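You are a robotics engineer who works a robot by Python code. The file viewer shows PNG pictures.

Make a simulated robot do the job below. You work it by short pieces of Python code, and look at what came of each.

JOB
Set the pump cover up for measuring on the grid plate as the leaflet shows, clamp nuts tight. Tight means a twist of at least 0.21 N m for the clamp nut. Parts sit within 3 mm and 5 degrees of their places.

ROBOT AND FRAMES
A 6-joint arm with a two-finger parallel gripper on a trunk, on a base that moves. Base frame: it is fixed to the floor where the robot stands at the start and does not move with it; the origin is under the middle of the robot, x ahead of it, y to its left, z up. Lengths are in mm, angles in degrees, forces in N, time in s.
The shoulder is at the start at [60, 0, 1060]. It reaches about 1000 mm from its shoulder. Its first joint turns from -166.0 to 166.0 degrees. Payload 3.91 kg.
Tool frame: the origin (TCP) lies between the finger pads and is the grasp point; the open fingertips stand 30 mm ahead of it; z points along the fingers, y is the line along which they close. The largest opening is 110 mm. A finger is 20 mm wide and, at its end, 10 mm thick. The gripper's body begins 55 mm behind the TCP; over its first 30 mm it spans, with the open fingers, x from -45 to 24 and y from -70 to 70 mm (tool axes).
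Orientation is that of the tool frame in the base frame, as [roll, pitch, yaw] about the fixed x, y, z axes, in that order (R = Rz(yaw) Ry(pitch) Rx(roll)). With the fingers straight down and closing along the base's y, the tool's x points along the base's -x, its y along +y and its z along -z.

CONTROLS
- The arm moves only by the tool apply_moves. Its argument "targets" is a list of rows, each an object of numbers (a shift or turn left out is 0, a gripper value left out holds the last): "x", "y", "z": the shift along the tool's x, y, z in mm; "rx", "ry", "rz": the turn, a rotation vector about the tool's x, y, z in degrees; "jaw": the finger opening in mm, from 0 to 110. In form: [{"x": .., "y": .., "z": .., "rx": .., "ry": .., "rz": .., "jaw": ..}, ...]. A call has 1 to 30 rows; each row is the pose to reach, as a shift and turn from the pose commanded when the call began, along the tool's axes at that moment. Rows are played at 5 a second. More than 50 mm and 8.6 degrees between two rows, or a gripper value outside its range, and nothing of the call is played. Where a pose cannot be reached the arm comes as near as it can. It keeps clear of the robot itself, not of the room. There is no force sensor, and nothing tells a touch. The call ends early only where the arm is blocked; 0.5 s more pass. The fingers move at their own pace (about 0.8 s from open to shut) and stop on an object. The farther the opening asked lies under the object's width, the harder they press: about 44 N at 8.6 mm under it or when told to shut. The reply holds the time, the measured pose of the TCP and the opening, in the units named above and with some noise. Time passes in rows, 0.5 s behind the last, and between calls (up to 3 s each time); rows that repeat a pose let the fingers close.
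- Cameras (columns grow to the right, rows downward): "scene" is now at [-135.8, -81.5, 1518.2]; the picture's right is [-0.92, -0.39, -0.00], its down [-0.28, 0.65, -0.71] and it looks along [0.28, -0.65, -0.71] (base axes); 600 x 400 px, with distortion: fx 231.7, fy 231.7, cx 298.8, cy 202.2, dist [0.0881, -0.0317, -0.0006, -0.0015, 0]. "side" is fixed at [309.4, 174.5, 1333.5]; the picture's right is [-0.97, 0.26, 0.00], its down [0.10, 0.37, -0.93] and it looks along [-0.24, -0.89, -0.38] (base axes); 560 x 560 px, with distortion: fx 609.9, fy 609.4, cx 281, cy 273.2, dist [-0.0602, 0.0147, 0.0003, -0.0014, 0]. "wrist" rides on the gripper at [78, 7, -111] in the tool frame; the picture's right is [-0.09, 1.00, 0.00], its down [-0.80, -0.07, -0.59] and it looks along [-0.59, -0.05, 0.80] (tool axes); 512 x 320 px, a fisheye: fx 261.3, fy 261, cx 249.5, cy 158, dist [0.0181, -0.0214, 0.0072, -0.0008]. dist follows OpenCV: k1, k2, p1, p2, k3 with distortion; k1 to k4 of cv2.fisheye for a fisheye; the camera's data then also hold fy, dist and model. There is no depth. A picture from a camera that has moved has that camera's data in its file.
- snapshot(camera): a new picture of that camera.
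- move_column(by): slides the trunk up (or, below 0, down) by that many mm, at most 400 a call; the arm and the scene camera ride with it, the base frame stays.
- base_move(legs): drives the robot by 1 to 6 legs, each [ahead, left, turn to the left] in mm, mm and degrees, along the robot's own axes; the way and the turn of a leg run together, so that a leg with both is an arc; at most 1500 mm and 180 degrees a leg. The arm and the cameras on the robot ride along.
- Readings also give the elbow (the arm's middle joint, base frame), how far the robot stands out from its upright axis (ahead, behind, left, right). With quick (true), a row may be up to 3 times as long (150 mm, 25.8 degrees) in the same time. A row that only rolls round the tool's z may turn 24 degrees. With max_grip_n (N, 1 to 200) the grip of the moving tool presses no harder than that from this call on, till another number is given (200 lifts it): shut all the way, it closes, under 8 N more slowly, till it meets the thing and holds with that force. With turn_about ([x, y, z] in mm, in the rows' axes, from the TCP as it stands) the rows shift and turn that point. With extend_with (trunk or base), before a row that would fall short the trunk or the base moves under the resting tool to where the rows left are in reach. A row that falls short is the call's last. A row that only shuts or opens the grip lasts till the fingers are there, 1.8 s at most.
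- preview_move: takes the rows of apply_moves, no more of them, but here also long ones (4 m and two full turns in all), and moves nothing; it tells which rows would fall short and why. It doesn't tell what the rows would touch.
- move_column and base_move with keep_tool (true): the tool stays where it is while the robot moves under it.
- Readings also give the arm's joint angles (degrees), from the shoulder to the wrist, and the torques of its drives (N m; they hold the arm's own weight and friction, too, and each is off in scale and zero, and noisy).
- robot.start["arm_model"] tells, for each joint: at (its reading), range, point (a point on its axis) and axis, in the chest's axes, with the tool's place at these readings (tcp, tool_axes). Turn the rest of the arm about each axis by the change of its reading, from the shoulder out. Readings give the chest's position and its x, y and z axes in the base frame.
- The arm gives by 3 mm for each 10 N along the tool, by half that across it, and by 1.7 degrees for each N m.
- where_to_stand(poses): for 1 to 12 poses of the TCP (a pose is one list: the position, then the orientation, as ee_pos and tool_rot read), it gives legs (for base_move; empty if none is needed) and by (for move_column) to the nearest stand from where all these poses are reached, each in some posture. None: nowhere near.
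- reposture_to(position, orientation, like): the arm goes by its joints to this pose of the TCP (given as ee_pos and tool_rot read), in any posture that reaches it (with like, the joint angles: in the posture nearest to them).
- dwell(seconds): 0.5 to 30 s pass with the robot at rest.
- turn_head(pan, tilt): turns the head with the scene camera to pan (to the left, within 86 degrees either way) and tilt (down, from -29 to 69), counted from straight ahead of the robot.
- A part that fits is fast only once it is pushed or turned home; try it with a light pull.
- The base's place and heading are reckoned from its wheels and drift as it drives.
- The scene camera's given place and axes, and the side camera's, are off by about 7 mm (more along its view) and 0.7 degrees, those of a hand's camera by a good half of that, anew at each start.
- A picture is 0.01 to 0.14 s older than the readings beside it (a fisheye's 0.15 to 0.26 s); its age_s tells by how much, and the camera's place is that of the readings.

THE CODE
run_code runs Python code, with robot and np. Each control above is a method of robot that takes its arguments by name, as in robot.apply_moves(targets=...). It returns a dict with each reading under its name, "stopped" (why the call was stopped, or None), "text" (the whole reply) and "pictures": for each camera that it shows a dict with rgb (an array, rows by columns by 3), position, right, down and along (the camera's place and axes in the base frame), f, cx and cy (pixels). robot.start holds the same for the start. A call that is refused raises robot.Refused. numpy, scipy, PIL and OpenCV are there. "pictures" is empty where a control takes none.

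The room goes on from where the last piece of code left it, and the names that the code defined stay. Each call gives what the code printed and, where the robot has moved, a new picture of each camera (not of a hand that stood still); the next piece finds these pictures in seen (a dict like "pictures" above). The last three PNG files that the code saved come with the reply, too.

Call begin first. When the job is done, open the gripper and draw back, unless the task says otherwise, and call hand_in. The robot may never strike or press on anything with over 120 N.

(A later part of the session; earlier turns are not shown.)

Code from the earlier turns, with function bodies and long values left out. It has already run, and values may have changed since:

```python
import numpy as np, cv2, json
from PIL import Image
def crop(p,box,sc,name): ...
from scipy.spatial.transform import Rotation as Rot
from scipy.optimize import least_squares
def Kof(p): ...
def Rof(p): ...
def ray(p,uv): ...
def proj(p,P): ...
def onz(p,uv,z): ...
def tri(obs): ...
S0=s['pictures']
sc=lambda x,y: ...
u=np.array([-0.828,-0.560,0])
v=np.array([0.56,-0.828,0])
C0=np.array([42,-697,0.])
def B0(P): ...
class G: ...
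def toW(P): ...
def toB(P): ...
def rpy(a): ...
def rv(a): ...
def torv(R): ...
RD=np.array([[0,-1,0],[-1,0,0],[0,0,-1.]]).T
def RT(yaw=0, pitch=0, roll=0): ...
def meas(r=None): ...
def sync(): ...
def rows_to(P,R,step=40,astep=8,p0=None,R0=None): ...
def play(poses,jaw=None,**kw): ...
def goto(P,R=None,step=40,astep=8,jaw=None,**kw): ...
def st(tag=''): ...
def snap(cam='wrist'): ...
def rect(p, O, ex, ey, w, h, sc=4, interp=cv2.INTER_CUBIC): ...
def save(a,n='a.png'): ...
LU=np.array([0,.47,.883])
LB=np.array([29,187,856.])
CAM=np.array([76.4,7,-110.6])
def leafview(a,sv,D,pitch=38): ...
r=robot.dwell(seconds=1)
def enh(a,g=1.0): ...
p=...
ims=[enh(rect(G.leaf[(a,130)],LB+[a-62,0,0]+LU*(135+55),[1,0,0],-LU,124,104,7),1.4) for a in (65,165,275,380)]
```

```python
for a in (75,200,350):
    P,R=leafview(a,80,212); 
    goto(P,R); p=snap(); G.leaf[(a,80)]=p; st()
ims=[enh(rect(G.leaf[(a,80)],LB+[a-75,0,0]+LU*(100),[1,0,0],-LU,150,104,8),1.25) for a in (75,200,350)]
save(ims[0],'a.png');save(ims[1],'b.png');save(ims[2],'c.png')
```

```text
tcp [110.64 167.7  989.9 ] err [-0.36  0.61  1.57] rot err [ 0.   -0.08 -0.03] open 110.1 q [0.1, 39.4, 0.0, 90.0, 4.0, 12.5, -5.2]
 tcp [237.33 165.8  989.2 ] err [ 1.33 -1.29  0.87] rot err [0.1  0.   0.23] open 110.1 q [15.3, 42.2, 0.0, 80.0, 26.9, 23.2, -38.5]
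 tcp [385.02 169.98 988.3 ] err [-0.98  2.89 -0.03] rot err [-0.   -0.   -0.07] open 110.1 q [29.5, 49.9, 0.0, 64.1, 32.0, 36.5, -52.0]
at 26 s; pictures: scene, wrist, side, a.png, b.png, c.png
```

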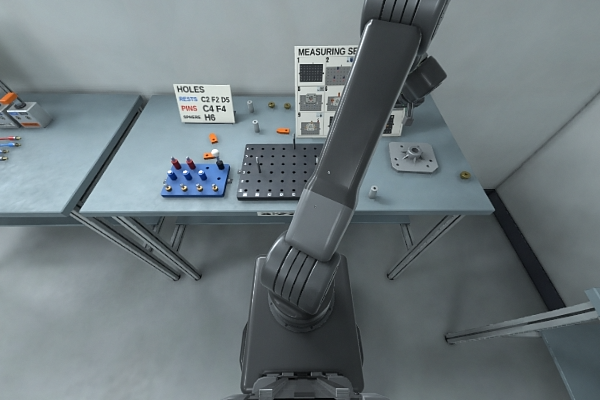

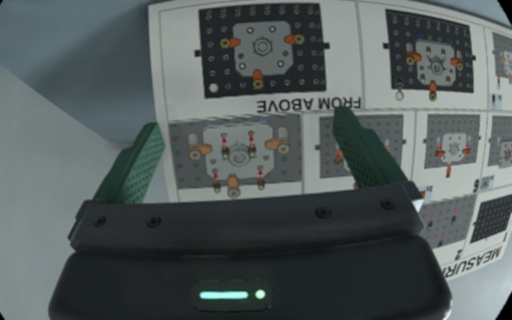

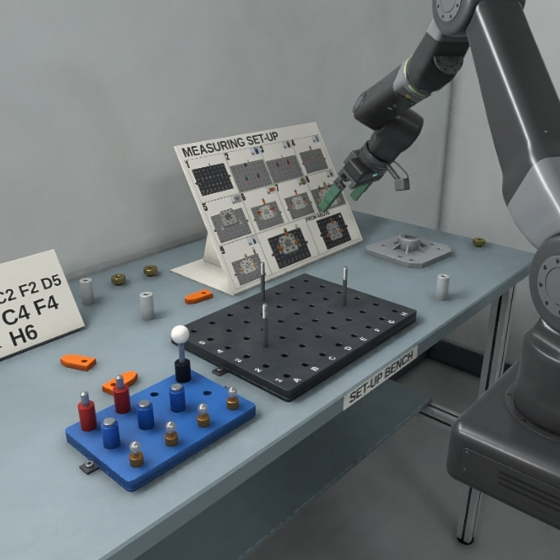

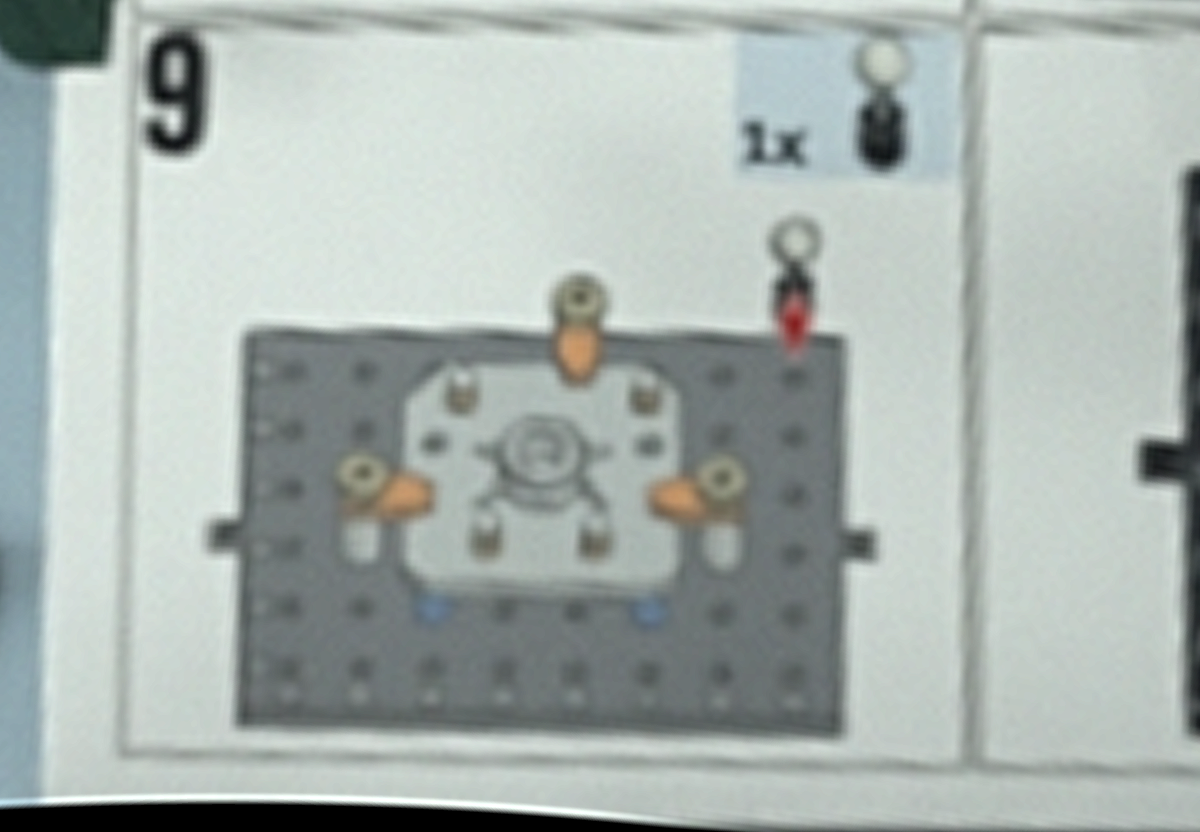

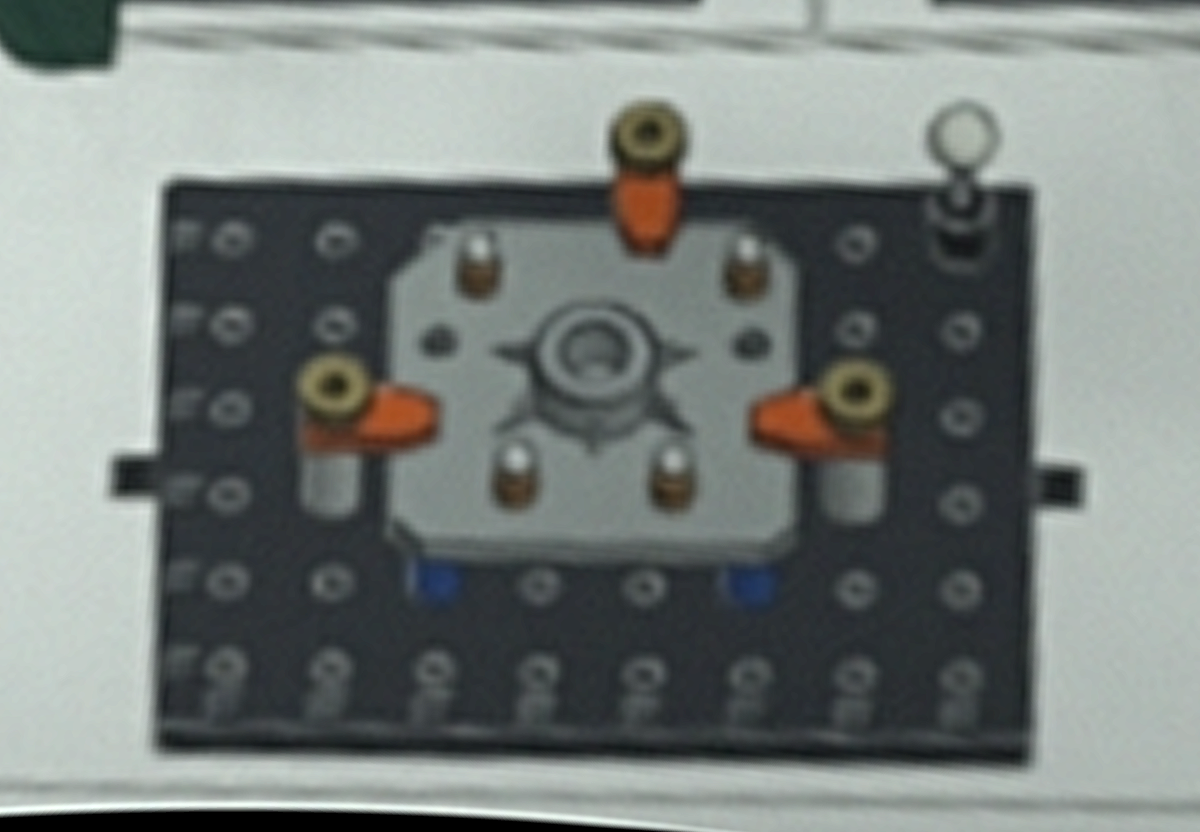

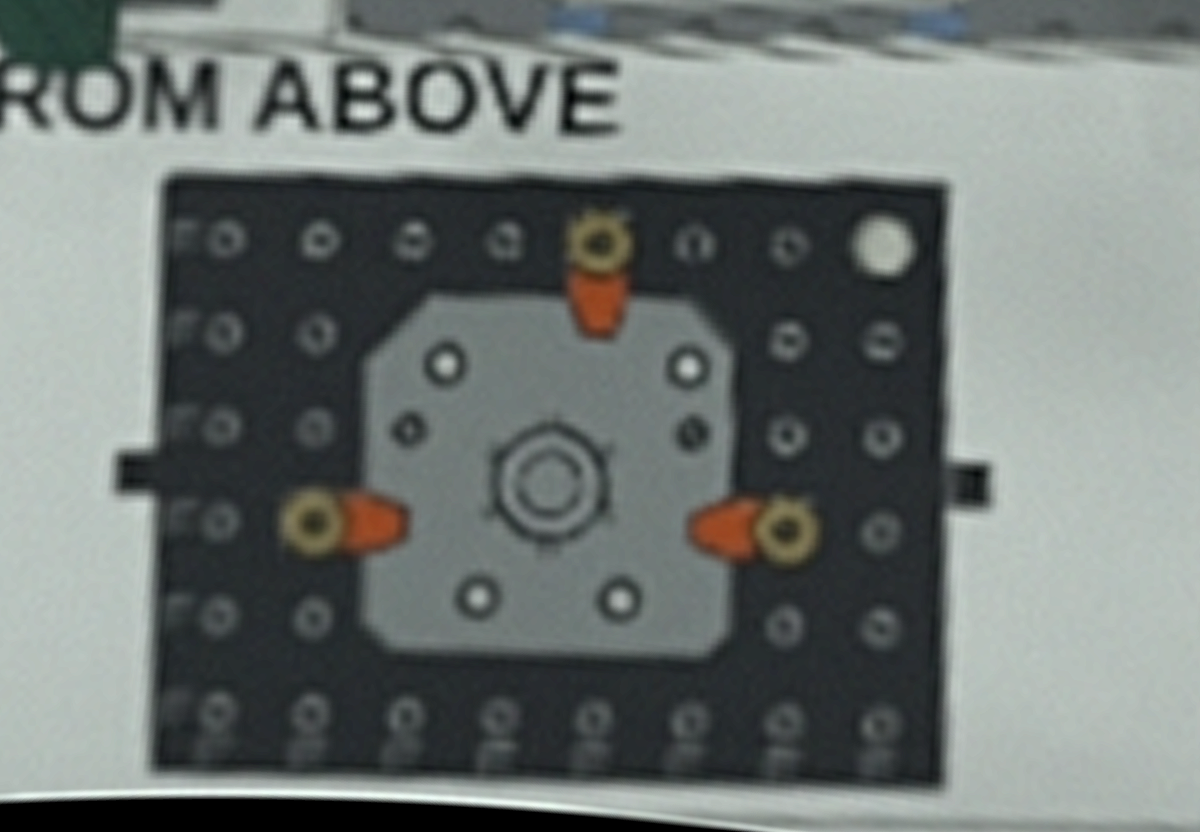

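```python
goto([300,60,1060]); goto([0,-20,1060],RT(0)); st()
for i in range(5):
    G.last=robot.dwell(seconds=0.5); st(); print(G.last['chest position'],G.last['robot x, y, heading'])
p=snap(); G.p=p
crop(p,(0,0,512,220),3,'a.png')
p2=snap(); print(np.abs(p['rgb'].astype(int)-p2['rgb']).mean())
print((p['position']-p['tp'])@p['tR'], p['tR'].T@Rof(p))
```

```text
tcp [   0.25  -16.95 1061.6 ] err [0.25 3.05 1.6 ] rot err [ 0.2  -0.1   0.03] open 110.1 q [-14.9, 22.3, 0.0, 95.2, -0.1, 62.3, 13.6]
 tcp [   0.25  -16.95 1061.6 ] err [0.25 3.05 1.6 ] rot err [ 0.2  -0.1   0.03] open 110.1 q [-14.9, 22.3, 0.0, 95.2, -0.1, 62.3, 13.6]
[-262.6, -304.1, 1060.2] [-262.6, -304.2, -57.4]
 tcp [   0.25  -16.95 1061.6 ] err [0.25 3.05 1.6 ] rot err [ 0.2  -0.1   0.03] open 110.1 q [-14.9, 22.3, 0.0, 95.2, -0.1, 62.3, 13.6]
[-262.6, -304.1, 1060.2] [-262.6, -304.2, -57.4]
 tcp [   0.25  -16.95 1061.7 ] err [0.25 3.05 1.7 ] rot err [ 0.2  -0.1   0.03] open 110.1 q [-14.9, 22.3, 0.0, 95.2, -0.1, 62.3, 13.6]
[-262.6, -304.1, 1060.2] [-262.6, -304.2, -57.4]
 tcp [   0.25  -16.95 1061.7 ] err [0.25 3.05 1.7 ] rot err [ 0.2  -0.1   0.03] open 110.1 q [-14.9, 22.3, 0.0, 95.2, -0.1, 62.3, 13.6]
[-262.6, -304.1, 1060.2] [-262.6, -304.2, -57.4]
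 tcp [   0.25  -16.95 1061.7 ] err [0.25 3.05 1.7 ] rot err [ 0.2  -0.1   0.03] open 110.1 q [-14.9, 22.3, 0.0, 95.2, -0.1, 62.3, 13.6]
[-262.6, -304.1, 1060.2] [-262.6, -304.2, -57.4]
6.490863037109375
[  78.92    6.64 -110.09] [[-0.09 -0.8  -0.59]
 [ 1.   -0.07 -0.05]
 [-0.   -0.59  0.8 ]]
at 33 s; pictures: scene, wrist, side, a.png
```

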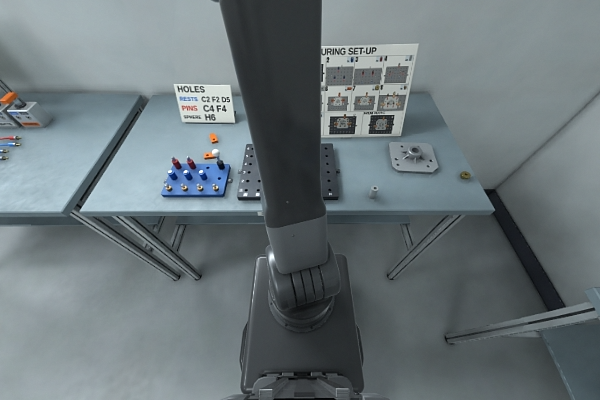

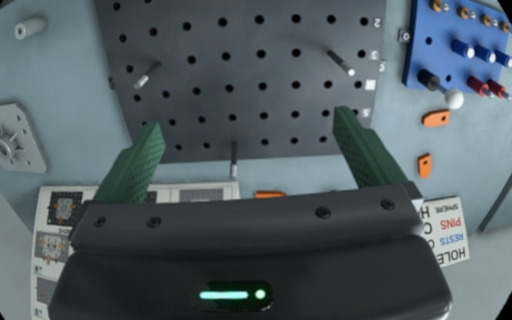

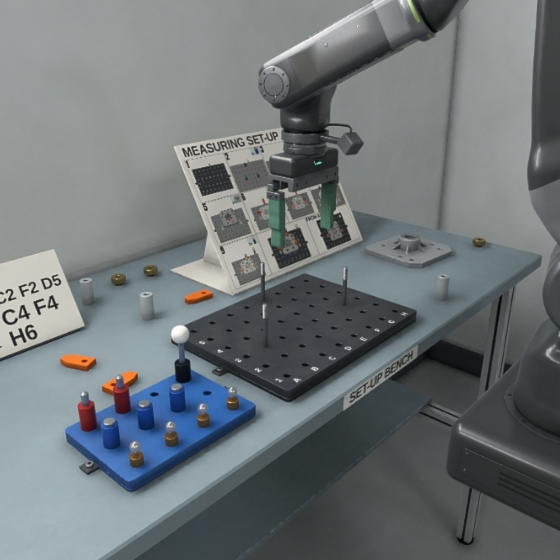

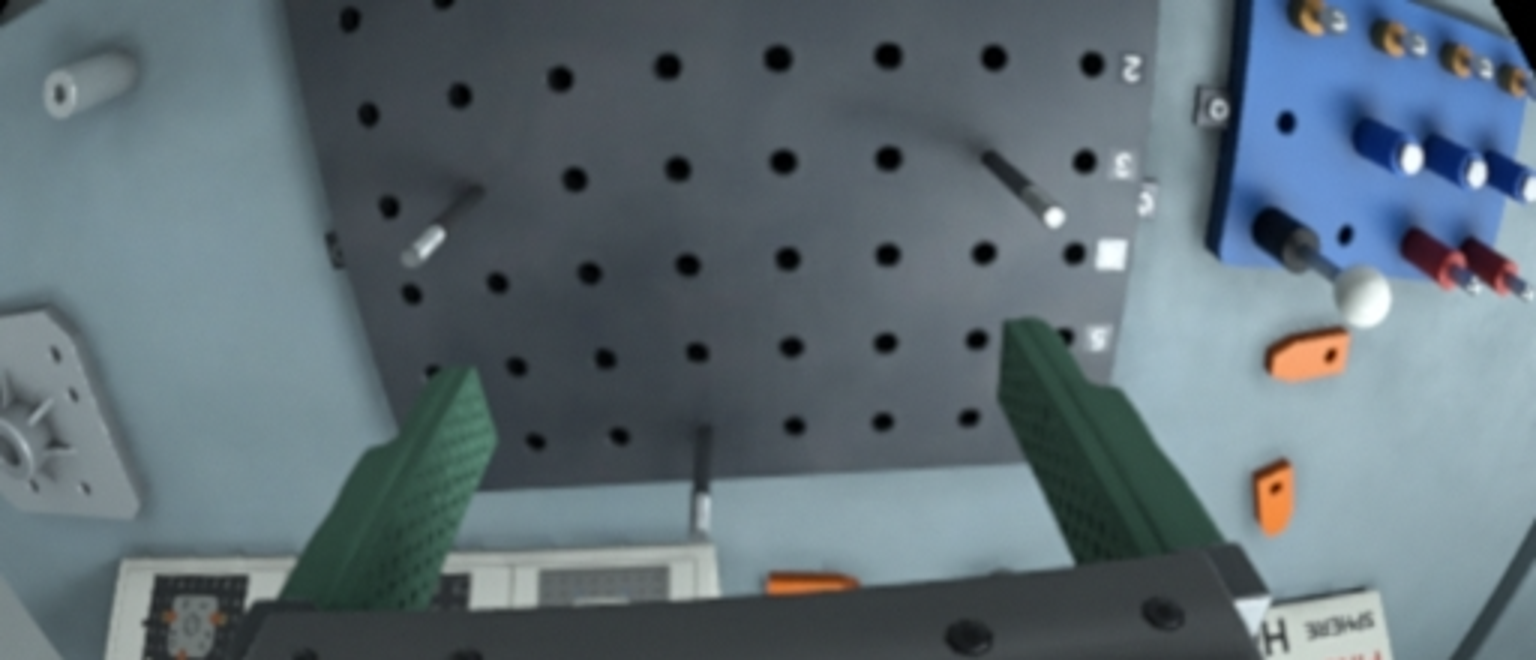

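```python
for k,p in list(G.leaf.items())+[('last',G.p)]:
    print(k,'cam-meas',(p['position']-p['tp'])@p['tR'],'cam-cmd',(p['position']-p['cp'])@p['cR'],'W', p['position']-p['cp']-p['cR']@[78,7,-111], 'rot',torv(p['cR'].T@Rof(p)),torv(p['tR'].T@Rof(p)))
```

```text
(110, 225) cam-meas [  79.17    5.65 -109.54] cam-cmd [  77.06    7.87 -107.02] W [-0.87  3.19 -2.55] rot [-27.68 -30.19  91.47] [-27.75 -30.29  91.56]
(330, 225) cam-meas [  78.01    6.72 -109.65] cam-cmd [  76.33    8.46 -110.14] W [-1.46  1.84  0.35] rot [-27.6  -30.13  91.57] [-27.6  -30.3   91.62]
(380, 130) cam-meas [  78.02    7.41 -109.27] cam-cmd [  77.46    7.98 -109.02] W [-0.98  1.65 -1.22] rot [-27.67 -30.13  91.4 ] [-27.68 -30.3   91.46]
(275, 130) cam-meas [  76.65    6.3  -111.29] cam-cmd [  76.12    7.33 -111.4 ] W [-0.33  1.23  1.48] rot [-27.56 -30.34  91.56] [-27.68 -30.21  91.55]
(165, 130) cam-meas [  77.69    6.72 -108.94] cam-cmd [  74.98    8.12 -110.77] W [-1.12  2.52  1.68] rot [-27.3  -30.13  91.42] [-27.35 -30.07  91.47]
(65, 130) cam-meas [  76.28    8.96 -110.63] cam-cmd [  75.13    8.89 -111.65] W [-1.89  1.86  2.28] rot [-27.62 -30.17  91.42] [-27.67 -30.11  91.46]
(75, 80) cam-meas [  77.01    6.39 -110.18] cam-cmd [  75.56    6.87 -111.03] W [0.13 1.9  1.53] rot [-27.65 -30.18  91.38] [-27.7  -30.13  91.43]
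(200, 80) cam-meas [  75.8     7.13 -110.65] cam-cmd [  76.5     5.29 -112.01] W [1.71 0.56 1.73] rot [-27.74 -30.1   91.37] [-27.52 -30.19  91.51]
(350, 80) cam-meas [  76.81    6.16 -110.26] cam-cmd [  74.54    7.3  -108.46] W [-0.3   4.29  0.13] rot [-27.52 -30.15  91.57] [-27.56 -30.1   91.53]
last cam-meas [  78.92    6.64 -110.09] cam-cmd [  76.25    6.55 -111.5 ] W [0.45 1.75 0.5 ] rot [-27.73 -30.31  91.59] [-27.64 -30.09  91.68]
at 33 s; pictures: none, as the robot has not moved
```

```python
def snapn(n=3,cam='wrist'):
    p=snap(cam); acc=p['rgb'].astype(np.float32)
    for i in range(n-1): acc+=robot.snapshot(camera=cam)['pictures'][cam]['rgb']
    p['rgb']=np.clip(acc/n+.5,0,255).astype(np.uint8); return p
p=snapn(4)
pts={'A2':(1092,63),'H2':(368,115),'H4':(411,293),'A4':(1074,253),'B6':(968,417),'G6':(536,441),'D3':(783,162)}
for k,x in pts.items(): print(k,onz(p,[(x[0]/3-.33,x[1]/3-.33)],873))
X,e=tri([(S0['scene'],sc(451,468)),(S0['side'],(264,306))]);print(toW(X),e)
X,e=tri([(S0['scene'],sc(671,437)),(S0['side'],(345,268))]);print(toW(X),e)
def blobs(p,thr=0.5):
    g=cv2.GaussianBlur(p['rgb'].astype(np.float32).mean(2),(0,0),0.7)
    bg=cv2.morphologyEx(g,cv2.MORPH_CLOSE,cv2.getStructuringElement(cv2.MORPH_ELLIPSE,(25,25)))
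    bg=cv2.GaussianBlur(bg,(0,0),3)
    rat=g/np.maximum(bg,1); m=(rat<thr).astype(np.uint8)
    n,lab,stt,cen=cv2.connectedComponentsWithStats(m); out=[]
    for i in range(1,n):
        x,y,w,h,a=stt[i]
        if a<8 or a>420 or max(w,h)>2.2*min(w,h) or a<0.6*w*h or x<3 or y<3 or x+w>509 or y+h>205: continue
        mm=cv2.dilate((lab==i).astype(np.uint8),np.ones((5,5),np.uint8))>0
        wt=np.clip((0.8-rat)/0.55,0,1)*mm; ys,xs=np.nonzero(wt); ww=wt[ys,xs]
        out.append((np.sum(xs*ww)/ww.sum(),np.sum(ys*ww)/ww.sum(),a))
    return np.array(out)
b=blobs(p); print(len(b))
im=cv2.resize(p['rgb'],None,fx=3,fy=3,interpolation=cv2.INTER_CUBIC)
for x,y,a in b: cv2.circle(im,(int(x*3+1.5),int(y*3+1.5)),3,(255,0,0),-1)
save(im[:660])
```

```text
A2 [[-135.54  -59.88  873.  ]]
H2 [[148.31 -66.75 873.  ]]
H4 [[150.54  13.62 873.  ]]
A4 [[-133.06   21.27  873.  ]]
B6 [[-90.13 100.78 873.  ]]
G6 [[111.6   95.93 873.  ]]
D3 [[-12.82 -22.17 873.  ]]
[-104.29  -16.03  944.4 ] [0.4, 0.97]
[102.58 -15.9  943.74] [0.79, 1.7]
44
at 33 s; pictures: a.png
```

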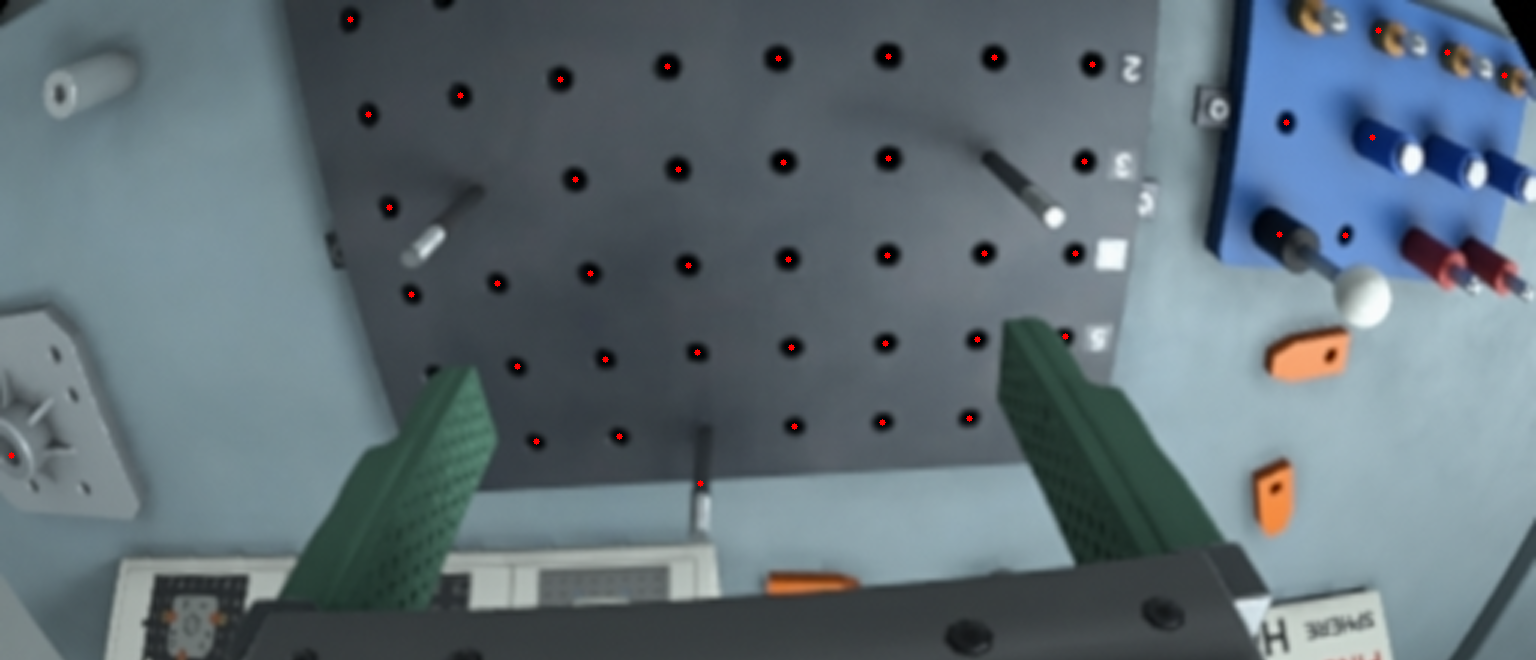

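```python
goto([0,-80,1100],RT(0))
r=robot.base_move(legs=[[80,15,0]]); G.last=r; print(r['text'])
sync(); G.cR=RT(0)@rv([0,0,torv(RT(0).T@G.cR)[2]]); print(G.cp,torv(RT(0).T@G.cR), toW(r['chest position']))
```

```text
clock: 34.9
ee_pos: [55.8, -689.7, 1100.5]
tool_rot: [180.0, 0.2, 123.9]
opening: 110.1
joint angles: [-17.5, 11.8, 0.0, 101.1, -0.1, 67.0, 16.2]
joint torques: [-0.84, -10.28, 0.1, -12.54, -0.6, 0.04, 0.06]
elbow: [-145.9, -437.3, 1489.0]
trunk travel left (down, up): [-475.0, 65.0]
robot x, y, heading: [-205.1, -364.2, -57.2]
stands out: [461.0, 280.0, 280.0, 280.0]
chest position: [-205.3, -362.8, 1059.5]
chest axes: [[0.5395, -0.842, -0.0006], [0.842, 0.5395, -0.0002], [0.0005, -0.0004, 1.0]]
head pan, tilt: [0.0, 55.1]
[ -15.52    1.68 1100.5 ] [0.   0.   0.17] [  17.62 -415.38 1059.5 ]
at 35 s; pictures: scene, wrist, side
```

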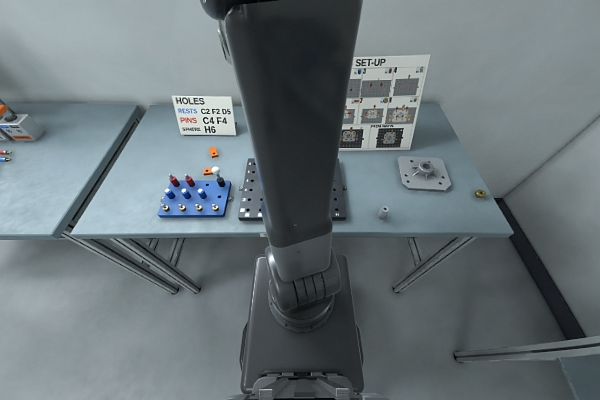

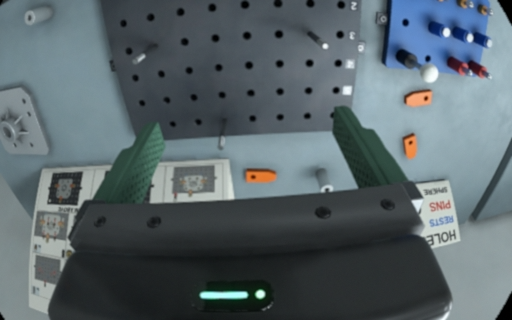

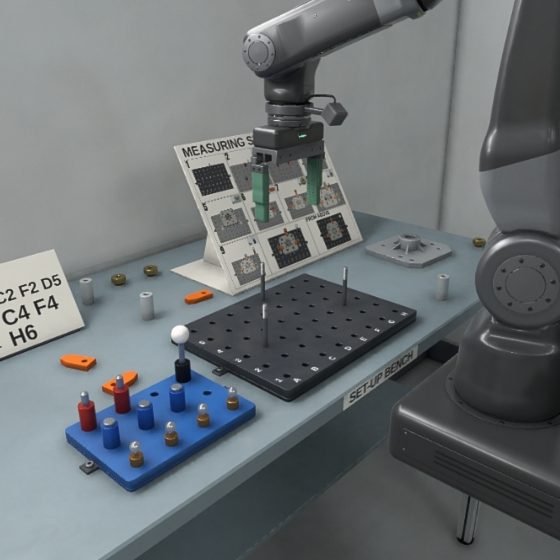

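```python
def settle(t=0.6):
    G.last=robot.dwell(seconds=t)
G.cal=[]
L=[(0,-50,1060,0,0,0),(-60,-40,1010,0,0,0),(60,-40,1010,0,0,0),(0,30,1010,0,0,0),(0,0,1030,45,0,0),(30,0,1010,90,0,0),(40,30,1060,90,0,0),(30,30,1030,135,0,0),
   (0,0,1030,45,-15,0),(0,-20,1030,0,-20,0),(0,0,1030,0,0,15),(0,0,1030,0,0,-15),(0,0,1030,0,12,0),(0,0,1030,-45,0,0),(-30,0,1010,-90,0,0),(-40,30,1060,-90,0,0),(-30,30,1030,-135,0,0),(-30,0,1030,-90,-15,0),(0,-50,1060,0,0,0),(0,30,1010,0,0,0),(0,-40,1130,0,0,0)]
for x,y,z,a,b,c in L:
    goto([x,y,z],RT(a,b,c)); settle(); p=snapn(3); p['q']=G.last['joint angles']; p['chest']=G.last['chest position']; G.cal.append(p); st()
```

```text
tcp [   0.26  -48.71 1058.8 ] err [ 0.26  1.29 -1.2 ] rot err [ 0.2  -0.   -0.17] open 110.1 q [-17.4, 8.6, 0.0, 112.4, -0.1, 58.8, 16.2]
 tcp [ -59.23  -39.74 1010.2 ] err [0.77 0.26 0.2 ] rot err [ 0.3  -0.   -0.17] open 110.1 q [-27.0, 16.5, 0.0, 113.8, -0.1, 49.5, 25.8]
 tcp [  61.45  -39.99 1010.5 ] err [1.45 0.01 0.5 ] rot err [ 0.2   0.1  -0.17] open 110.1 q [-5.9, 15.7, 0.0, 114.8, -0.1, 49.2, 4.6]
 tcp [   1.     33.61 1010.2 ] err [1.   3.61 0.2 ] rot err [ 0.1  -0.   -0.17] open 110.1 q [-13.9, 23.6, 0.0, 103.8, -0.1, 52.3, 12.6]
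 tcp [   1.08    0.35 1029.6 ] err [ 1.08  0.35 -0.4 ] rot err [0.21 0.07 0.13] open 110.1 q [-15.0, 17.9, 0.0, 107.6, 0.1, 54.2, -31.6]
 tcp [  31.71    0.65 1009.9 ] err [ 1.71  0.65 -0.1 ] rot err [0.1  0.   0.33] open 110.1 q [-10.1, 20.1, 0.0, 109.0, 0.0, 50.7, -81.5]
 tcp [  42.44   29.73 1059.4 ] err [ 2.44 -0.27 -0.6 ] rot err [0.1  0.   0.23] open 110.1 q [-7.8, 18.6, 0.0, 100.6, 0.0, 60.7, -83.8]
 tcp [  30.09   28.78 1029.2 ] err [ 0.09 -1.22 -0.8 ] rot err [0.14 0.   0.23] open 110.1 q [-9.7, 21.0, 0.0, 103.3, -0.1, 55.4, -126.9]
 tcp [   0.91   -0.26 1029.4 ] err [ 0.91 -0.26 -0.6 ] rot err [ 0.14 -0.14 -0.02] open 110.1 q [-19.1, 23.4, 0.0, 102.9, -7.6, 67.1, -23.5]
 tcp [   0.48  -18.92 1029.6 ] err [ 0.48  1.08 -0.4 ] rot err [-0.    0.09 -0.01] open 110.1 q [-13.3, 24.7, 0.0, 99.8, 4.2, 75.0, 10.1]
 tcp [   2.05   -0.18 1028.8 ] err [ 2.05 -0.18 -1.2 ] rot err [-0.   -0.1  -0.07] open 110.1 q [-6.0, 18.4, 0.0, 104.8, 17.8, 56.8, -5.2]
 tcp [   0.56    0.47 1028.9 ] err [ 0.56  0.47 -1.1 ] rot err [ 0.1  -0.1  -0.17] open 110.1 q [-22.9, 19.8, 0.0, 109.8, -16.7, 57.0, 31.5]
 tcp [   0.53    0.25 1029.3 ] err [ 0.53  0.25 -0.7 ] rot err [ 0.2  -0.2  -0.31] open 110.1 q [-16.9, 13.5, 0.0, 115.1, -5.0, 39.7, 19.1]
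 tcp [   0.47    0.16 1029.9 ] err [ 0.47  0.16 -0.1 ] rot err [ 0.   -0.14  0.13] open 110.1 q [-15.2, 17.9, 0.0, 107.5, -0.2, 54.6, 58.6]
 tcp [ -27.67    1.57 1009.5 ] err [ 2.33  1.57 -0.5 ] rot err [ 0.3  -0.2   0.13] open 110.1 q [-19.7, 20.5, 0.0, 108.5, -0.2, 50.8, 108.2]
 tcp [ -38.52   30.52 1059.1 ] err [ 1.48  0.52 -0.9 ] rot err [ 0.3  -0.2   0.13] open 110.1 q [-19.8, 19.0, 0.0, 100.1, -0.2, 60.7, 108.4]
 tcp [ -29.45   30.54 1029.9 ] err [ 0.55  0.54 -0.1 ] rot err [ 0.07  0.07 -0.07] open 110.1 q [-18.3, 21.6, 0.0, 102.5, 0.1, 55.8, 151.8]
 tcp [ -28.56    0.97 1029.6 ] err [ 1.44  0.97 -0.4 ] rot err [ 0.   -0.2   0.13] open 110.1 q [-11.0, 18.2, 0.0, 105.0, 17.8, 55.6, 89.6]
 tcp [   1.99  -50.6  1060.  ] err [ 1.99 -0.6   0.  ] rot err [-0.    0.1   0.23] open 110.1 q [-17.2, 8.5, 0.0, 112.2, 0.2, 59.2, 15.5]
 tcp [   1.14   29.17 1009.9 ] err [ 1.14 -0.83 -0.1 ] rot err [-0.1   0.1   0.23] open 110.1 q [-13.8, 23.3, 0.0, 104.3, 0.3, 52.3, 12.1]
 tcp [   1.43  -39.12 1130.3 ] err [1.43 0.88 0.3 ] rot err [0.2  0.1  0.03] open 110.1 q [-16.5, 4.1, 0.0, 103.8, 0.1, 71.8, 14.9]
at 77 s; pictures: scene, wrist, side
```

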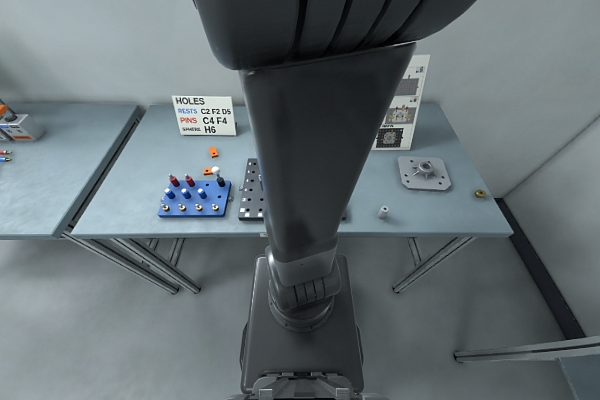

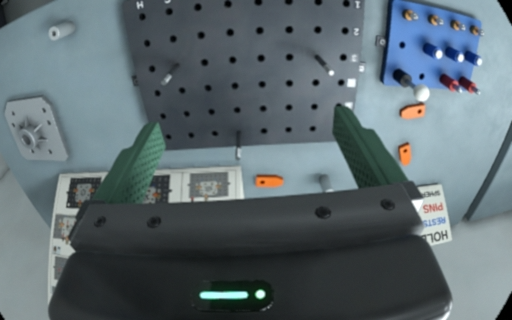

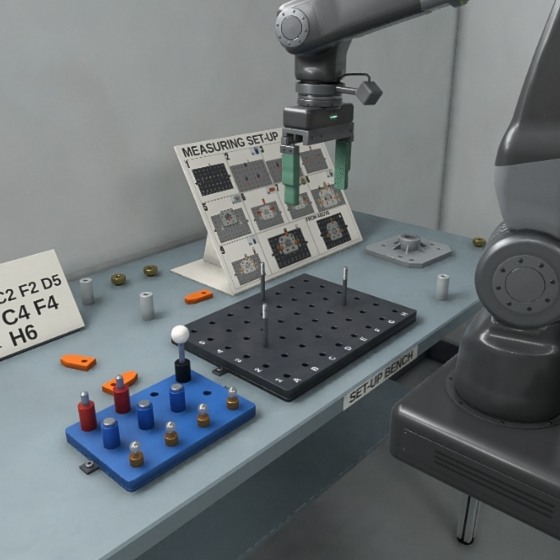

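```python
names=[c+str(j) for c in 'ABCDEFGH' for j in range(1,7)]
def HP(n): return np.array([('ABCDEFGH'.index(n[0])-3.5)*40,(int(n[1])-3.5)*40,0.])
G.free=[n for n in names if n not in('B3','G3','E6')]
def withpose(p,pos,R):
    q=dict(p); q['position']=np.array(pos,float); q['right'],q['down'],q['along']=R[:,0],R[:,1],R[:,2]; return q
def pnp(p,pts3,pos0,R0,tols=(12,4,2,1.0),b=None):
    b=blobs(p)[:,:2] if b is None else b; x=np.zeros(6)
    def mk(x): return withpose(p,pos0+x[:3],R0@rv(x[3:]))
    for tol in tols:
        uv=proj(mk(x),pts3); D=np.linalg.norm(uv[:,None]-b[None],axis=2); j=D.argmin(1); ok=D.min(1)<tol
        if ok.sum()<5: return None
        s=least_squares(lambda x:(proj(mk(x),pts3[ok])-b[j[ok]]).ravel(),x,loss='soft_l1',f_scale=0.3); x=s.x
    q=mk(x); q['m3']=pts3[ok]; q['m2']=b[j[ok]]; q['rms']=np.sqrt((s.fun**2).mean()); return q
PH=np.array([HP(n) for n in G.free])
Rp0=rv([0,0,-1.4]); Op0=np.array([8,-3,876.])
G.calq=[]
for p in G.cal:
    q=pnp(p,PH,(p['position']-Op0)@Rp0,Rp0.T@Rof(p)); G.calq.append(q)
    print(len(q['m3']),round(q['rms'],3),q['position']-(p['position']-Op0)@Rp0)
def handeye(keyp,keyR,scale=True):
    def res(x,raw=False):
        Rp=rv(x[3:6]);Rc=rv(x[9:12]);out=[]
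        for q in G.calq:
            pc=x[:3]+Rp@q['position']*(x[12] if scale else 1); Rw=Rp@Rof(q)
            Rt=Rw@Rc.T; pt=pc-Rt@x[6:9]
            out.append(np.r_[pt-q[keyp],torv(Rt@q[keyR].T)*(1 if raw else 3)])
        return np.array(out) if raw else np.ravel(out)
    x0=np.r_[Op0,0,0,-1.4,78,7,-111,-27.6,-30.2,91.5,1]
    s=least_squares(res,x0); return s.x,res(s.x,True)
for kp,kR in(('cp','cR'),('tp','tR')):
    x,rr=handeye(kp,kR); print(kp,x,x[12]*40); print(rr.std(0)); 
    if kp=='cp': print(rr)
```

```text
41 0.094 [ 2.16 -2.91 -2.14]
40 0.097 [ 1.98 -2.91 -1.08]
38 0.073 [ 1.85 -2.9  -1.97]
27 0.124 [ 2.62 -1.94 -1.61]
35 0.089 [ 3.84 -3.39 -0.65]
26 0.059 [ 7.12 -0.88 -1.07]
36 0.065 [ 5.24 -2.19 -0.58]
34 0.114 [ 5.28  0.58 -1.67]
32 0.097 [ 2.86 -2.99 -0.39]
34 0.132 [ 1.46 -0.71 -0.33]
33 0.078 [ 1.73 -2.71 -0.2 ]
33 0.128 [ 1.65 -4.06 -1.9 ]
29 0.16 [ 1.86 -3.51 -1.75]
35 0.078 [ 0.85 -0.69 -2.3 ]
29 0.096 [ 1.41  0.86 -2.29]
38 0.145 [ 2.61  1.49 -0.75]
33 0.118 [ 4.35  1.75 -1.84]
30 0.086 [ 3.01  1.57 -0.99]
41 0.107 [ 2.36 -2.3  -1.45]
27 0.077 [ 1.11 -2.8  -1.61]
38 0.093 [ 1.26 -2.82 -0.37]
cp [   2.61   -4.23  879.98   -0.14    0.07   -1.93   80.14    9.71 -113.63  -27.81  -30.13   91.88    1.  ] 39.98106307393931
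[0.59 0.89 0.41 0.11 0.1  0.15]
[[-0.71 -0.33 -0.07  0.09 -0.05 -0.19]
 [ 1.07 -0.51  0.85  0.01 -0.01 -0.19]
 [-0.33 -0.86  0.41  0.08 -0.07 -0.16]
 [ 0.21  2.99  0.17  0.08 -0.07 -0.18]
 [-0.17  0.12 -0.56  0.14  0.02  0.06]
 [ 0.49  0.47 -0.45 -0.09  0.01  0.22]
 [ 1.03  0.72 -0.58 -0.   -0.07  0.17]
 [-0.98 -1.13 -0.28 -0.02 -0.03  0.28]
 [-0.32  0.13 -0.08  0.11 -0.16 -0.11]
 [-0.37  0.41  0.11  0.06 -0.01 -0.09]
 [-0.25  0.13  0.22 -0.13 -0.12 -0.15]
 [-0.16 -0.52 -0.49  0.04  0.01 -0.12]
 [-0.31 -0.25 -0.02  0.05 -0.02 -0.1 ]
 [-0.15 -0.43  0.5  -0.13 -0.08  0.15]
 [ 1.06  0.54  0.12  0.14  0.01  0.08]
 [ 0.27 -0.56 -0.51  0.24 -0.02  0.2 ]
 [ 0.07 -0.02 -0.13  0.03  0.17 -0.07]
 [-0.92  0.56  0.49 -0.15 -0.16  0.1 ]
 [-0.47 -0.87  0.74 -0.17  0.15  0.12]
 [ 0.29 -1.27 -0.2  -0.17  0.16  0.07]
 [ 0.67  0.67 -0.24  0.05  0.15  0.04]]
tp [   4.     -3.64  877.73   -0.05    0.04   -1.97   80.4     9.58 -112.47  -27.76  -30.13   91.95    1.  ] 40.081783514393805
[0.59 0.51 0.46 0.07 0.08 0.08]
at 77 s; pictures: none, as the robot has not moved
```

```python
xc,_=handeye('cp','cR',False); xt,_=handeye('tp','tR',False); print(xc,xt)
G.Rc=rv((xc[9:12]+xt[9:12])/2); G.pc=(xc[6:9]+xt[6:9])/2; print(G.pc)
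def toolcam(p): return withpose(p,G.pc,G.Rc)
def draw(p,lines,box=None,sc=4,pts=(),img=None,gain=1.0):
    box=box or (0,0,p['rgb'].shape[1],p['rgb'].shape[0])
    a=(p['rgb'] if img is None else img)[box[1]:box[3],box[0]:box[2]]
    im=cv2.resize(a,None,fx=sc,fy=sc,interpolation=cv2.INTER_CUBIC)
    if gain!=1: im=np.clip(255*(im/255.)**(1/gain),0,255).astype(np.uint8)
    f=lambda P:((proj(p,P)-box[:2]+.5)*sc-.5)
    for L in lines:
        col=(255,0,0)
        if isinstance(L,tuple): L,col=L
        cv2.polylines(im,[np.round(f(L)*16).astype(np.int32)],False,col,1,cv2.LINE_AA,4)
    for P in pts:
        c=f(P)[0]; cv2.circle(im,(int(c[0]*16),int(c[1]*16)),32,(255,255,0),-1,cv2.LINE_AA,4)
    return im
def fing(o):
    out=[]
    for s in(1,-1):
        y=s*o/2;y2=s*(o/2+10)
        out.append(np.array([[10,y,0],[10,y,30],[-10,y,30],[-10,y,0]])); out.append(np.array([[10,y,30],[10,y2,30],[10,y2,10]]))
    return out
p=G.cal[3]; t=toolcam(p)
save(np.hstack([draw(t,fing(110),(110,95,190,185),9,gain=1.5),draw(t,fing(110),(315,85,395,175),9,gain=1.5)]))
```

```text
[   2.61   -4.24  879.91   -0.14    0.07   -1.93   80.19    9.71 -113.69  -27.81  -30.13   91.88    1.  ] [   3.99   -3.61  878.04   -0.05    0.04   -1.97   80.18    9.56 -112.23  -27.76  -30.13   91.95    1.  ]
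[  80.18    9.63 -112.96]
at 77 s; pictures: a.png
```

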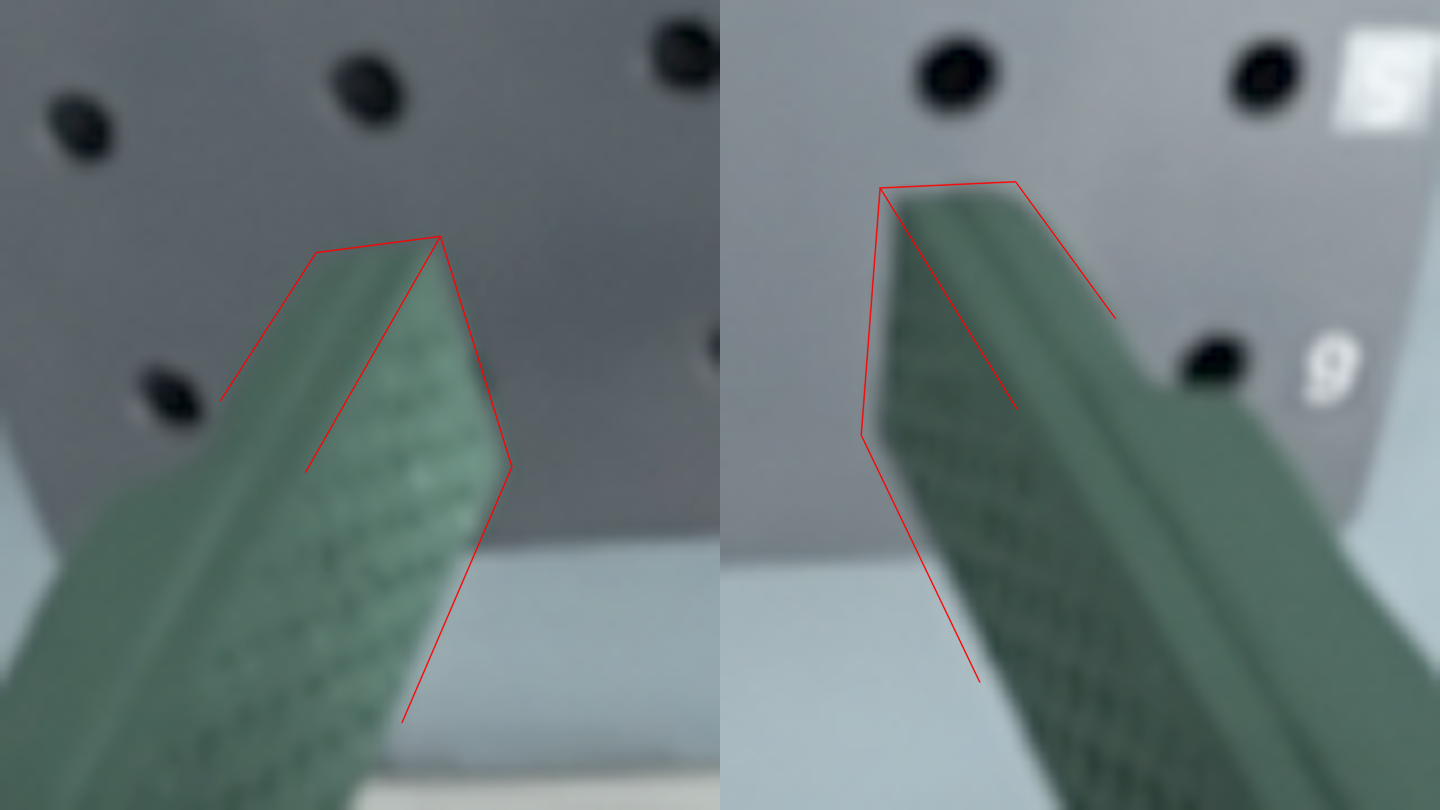

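```python
G.pc=np.array([80.2,9.45,-111.8])
def fitframe(kp,kR):
    def res(x):
        Rp=rv(x[3:6]);out=[]
        for q in G.calq:
            Rt=Rp@Rof(q)@G.Rc.T; pt=x[:3]+Rp@q['position']-Rt@G.pc
            out.append(np.r_[pt-q[kp],torv(Rt@q[kR].T)*3])
        return np.ravel(out)
    s=least_squares(res,np.r_[Op0,0,0,-2]); return s.x
fc=fitframe('cp','cR'); ft=fitframe('tp','tR'); print(fc,ft)
# offset of the given camera pose, to use it as a further reading
G.gp=np.mean([(q0['position']-q0['tp'])@q0['tR'] for q0 in G.cal],0)
G.gR=Rot.from_matrix([q0['tR'].T@Rof(q0) for q0 in G.cal]).mean().as_matrix(); print(G.gp)
G.cp=(G.cp-fc[:3])@rv(fc[3:]); G.cR=rv(fc[3:]).T@G.cR
G.OW=toB(ft[:3]); G.RW=G.RW@rv(ft[3:])
st()
def look(n=3,wait=0.5,usep=True,pts=None):
    # wrist picture, with best camera pose in the plate frame; p['T'],p['R'] best tool pose
    if wait: settle(wait)
    p=snapn(n)
    Rg=Rof(p)@G.gR.T; pg=p['position']-Rg@G.gp
    Rt=Rot.from_matrix([p['tR'],Rg]).mean().as_matrix(); pt=0.42*p['tp']+0.33*pg+0.25*p['cp']
    if np.linalg.norm(p['tp']-p['cp'])>3: pt=0.55*p['tp']+0.45*pg
    p=withpose(p,pt+Rt@G.pc,Rt@G.Rc); p['T0'],p['R0']=pt,Rt; p['fix']=0
    if usep:
        P3=np.array([HP(n) for n in G.free]) if pts is None else pts
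        if usep and hasattr(G,'extra') and pts is None: P3=np.vstack([P3,G.extra])
        q=pnp2(p,P3)
        if q is not None: p=q
    p['R']=Rof(p)@G.Rc.T; p['T']=p['position']-p['R']@G.pc
    return p
def pnp2(p,P3,tols=(3.5,1.5,0.8)):
    b=blobs(p)
    if len(b)<3: return None
    b=b[:,:2]; x=np.zeros(6); T0,R0=p['T0'],p['R0']
    def mk(x):
        R=rv(x[3:])@R0; return withpose(p,T0+x[:3]+R@G.pc,R@G.Rc)
    for tol in tols:
        uv=proj(mk(x),P3); D=np.linalg.norm(uv[:,None]-b[None],axis=2); j=D.argmin(1); ok=D.min(1)<tol
        if ok.sum()<3: return None
        s=least_squares(lambda x:np.r_[(proj(mk(x),P3[ok])-b[j[ok]]).ravel()/0.15,x[:3]/0.6,x[3:]/0.08],x,loss='soft_l1',f_scale=2); x=s.x
    q=mk(x); q['fix']=int(ok.sum()); q['rms']=float(np.sqrt(((proj(q,P3[ok])-b[j[ok]])**2).mean())); q['m3']=P3[ok]; return q
def info(p): print('fix',p['fix'],round(p.get('rms',0),2),'T',p['T'],'T-cmd',p['T']-p['cp'],'T-T0',p['T']-p['T0'],'rot',torv(p['R']@p['cR'].T))
def top(p,x0,x1,y0,y1,z,sc=4,grid=20,gain=1.2):
    im=rect(p,[x0,y1,z],[1,0,0],[0,-1,0],x1-x0,y1-y0,sc)
    im=np.clip(255*(im/255.)**(1/gain),0,255).astype(np.uint8)
    if grid:
        for x in range(int(np.ceil(x0/grid))*grid,int(x1),grid):
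            X=int((x-x0)*sc); cv2.line(im,(X,0),(X,8),(255,255,0),1); cv2.putText(im,str(x),(X-14,20),0,0.4,(255,255,0),1)
            for y in range(int(np.ceil(y0/grid))*grid,int(y1),grid): cv2.drawMarker(im,(X,int((y1-y)*sc)),(255,255,0),0,5)
        for y in range(int(np.ceil(y0/grid))*grid,int(y1),grid): cv2.putText(im,str(y),(2,int((y1-y)*sc)+4),0,0.4,(255,255,0),1)
    return im
G.sv=[]
for P,R in [([-230,-70,150],RT(0)),([-330,-70,150],RT(0)),([-280,-30,150],RT(90)),([-280,60,150],RT(0))]:
    goto(P,R); p=look(); info(p); G.sv.append(p)
save(draw(G.sv[0],[],(0,0,512,210),3),'a.png');save(draw(G.sv[2],[],(0,0,512,210),3),'b.png');save(draw(G.sv[3],[],(0,0,512,210),3),'c.png')
```

```text
[  2.79  -4.33 878.02  -0.15   0.07  -1.95] [  4.01  -3.58 877.64  -0.04   0.04  -1.94]
[  77.76    6.74 -111.44]
 tcp [ -1.56 -35.79 252.63] err [0.29 0.64 0.75] rot err [0.08 0.13 0.02] open 110.1 q [-16.5, 4.1, 0.0, 103.8, 0.1, 71.8, 14.9]
fix 27 0.07 T [-229.87  -71.97  152.15] T-cmd [ 0.13 -1.97  2.15] T-T0 [-0.09  0.71  1.07] rot [0.22 0.14 0.01]
fix 12 0.14 T [-328.36  -72.03  151.62] T-cmd [ 1.64 -2.03  1.62] T-T0 [-0.4  -0.34  0.44] rot [0.22 0.03 0.1 ]
fix 0 0 T [-279.46  -30.14  149.46] T-cmd [ 0.54 -0.14 -0.54] T-T0 [ 0. -0. -0.] rot [ 0.03 -0.14  0.07]
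fix 20 0.11 T [-281.15   59.51  150.48] T-cmd [-1.15 -0.49  0.48] T-T0 [-0.12  0.58  0.3 ] rot [-0.23 -0.01 -0.09]
at 89 s; pictures: scene, wrist, side, a.png, b.png, c.png
```

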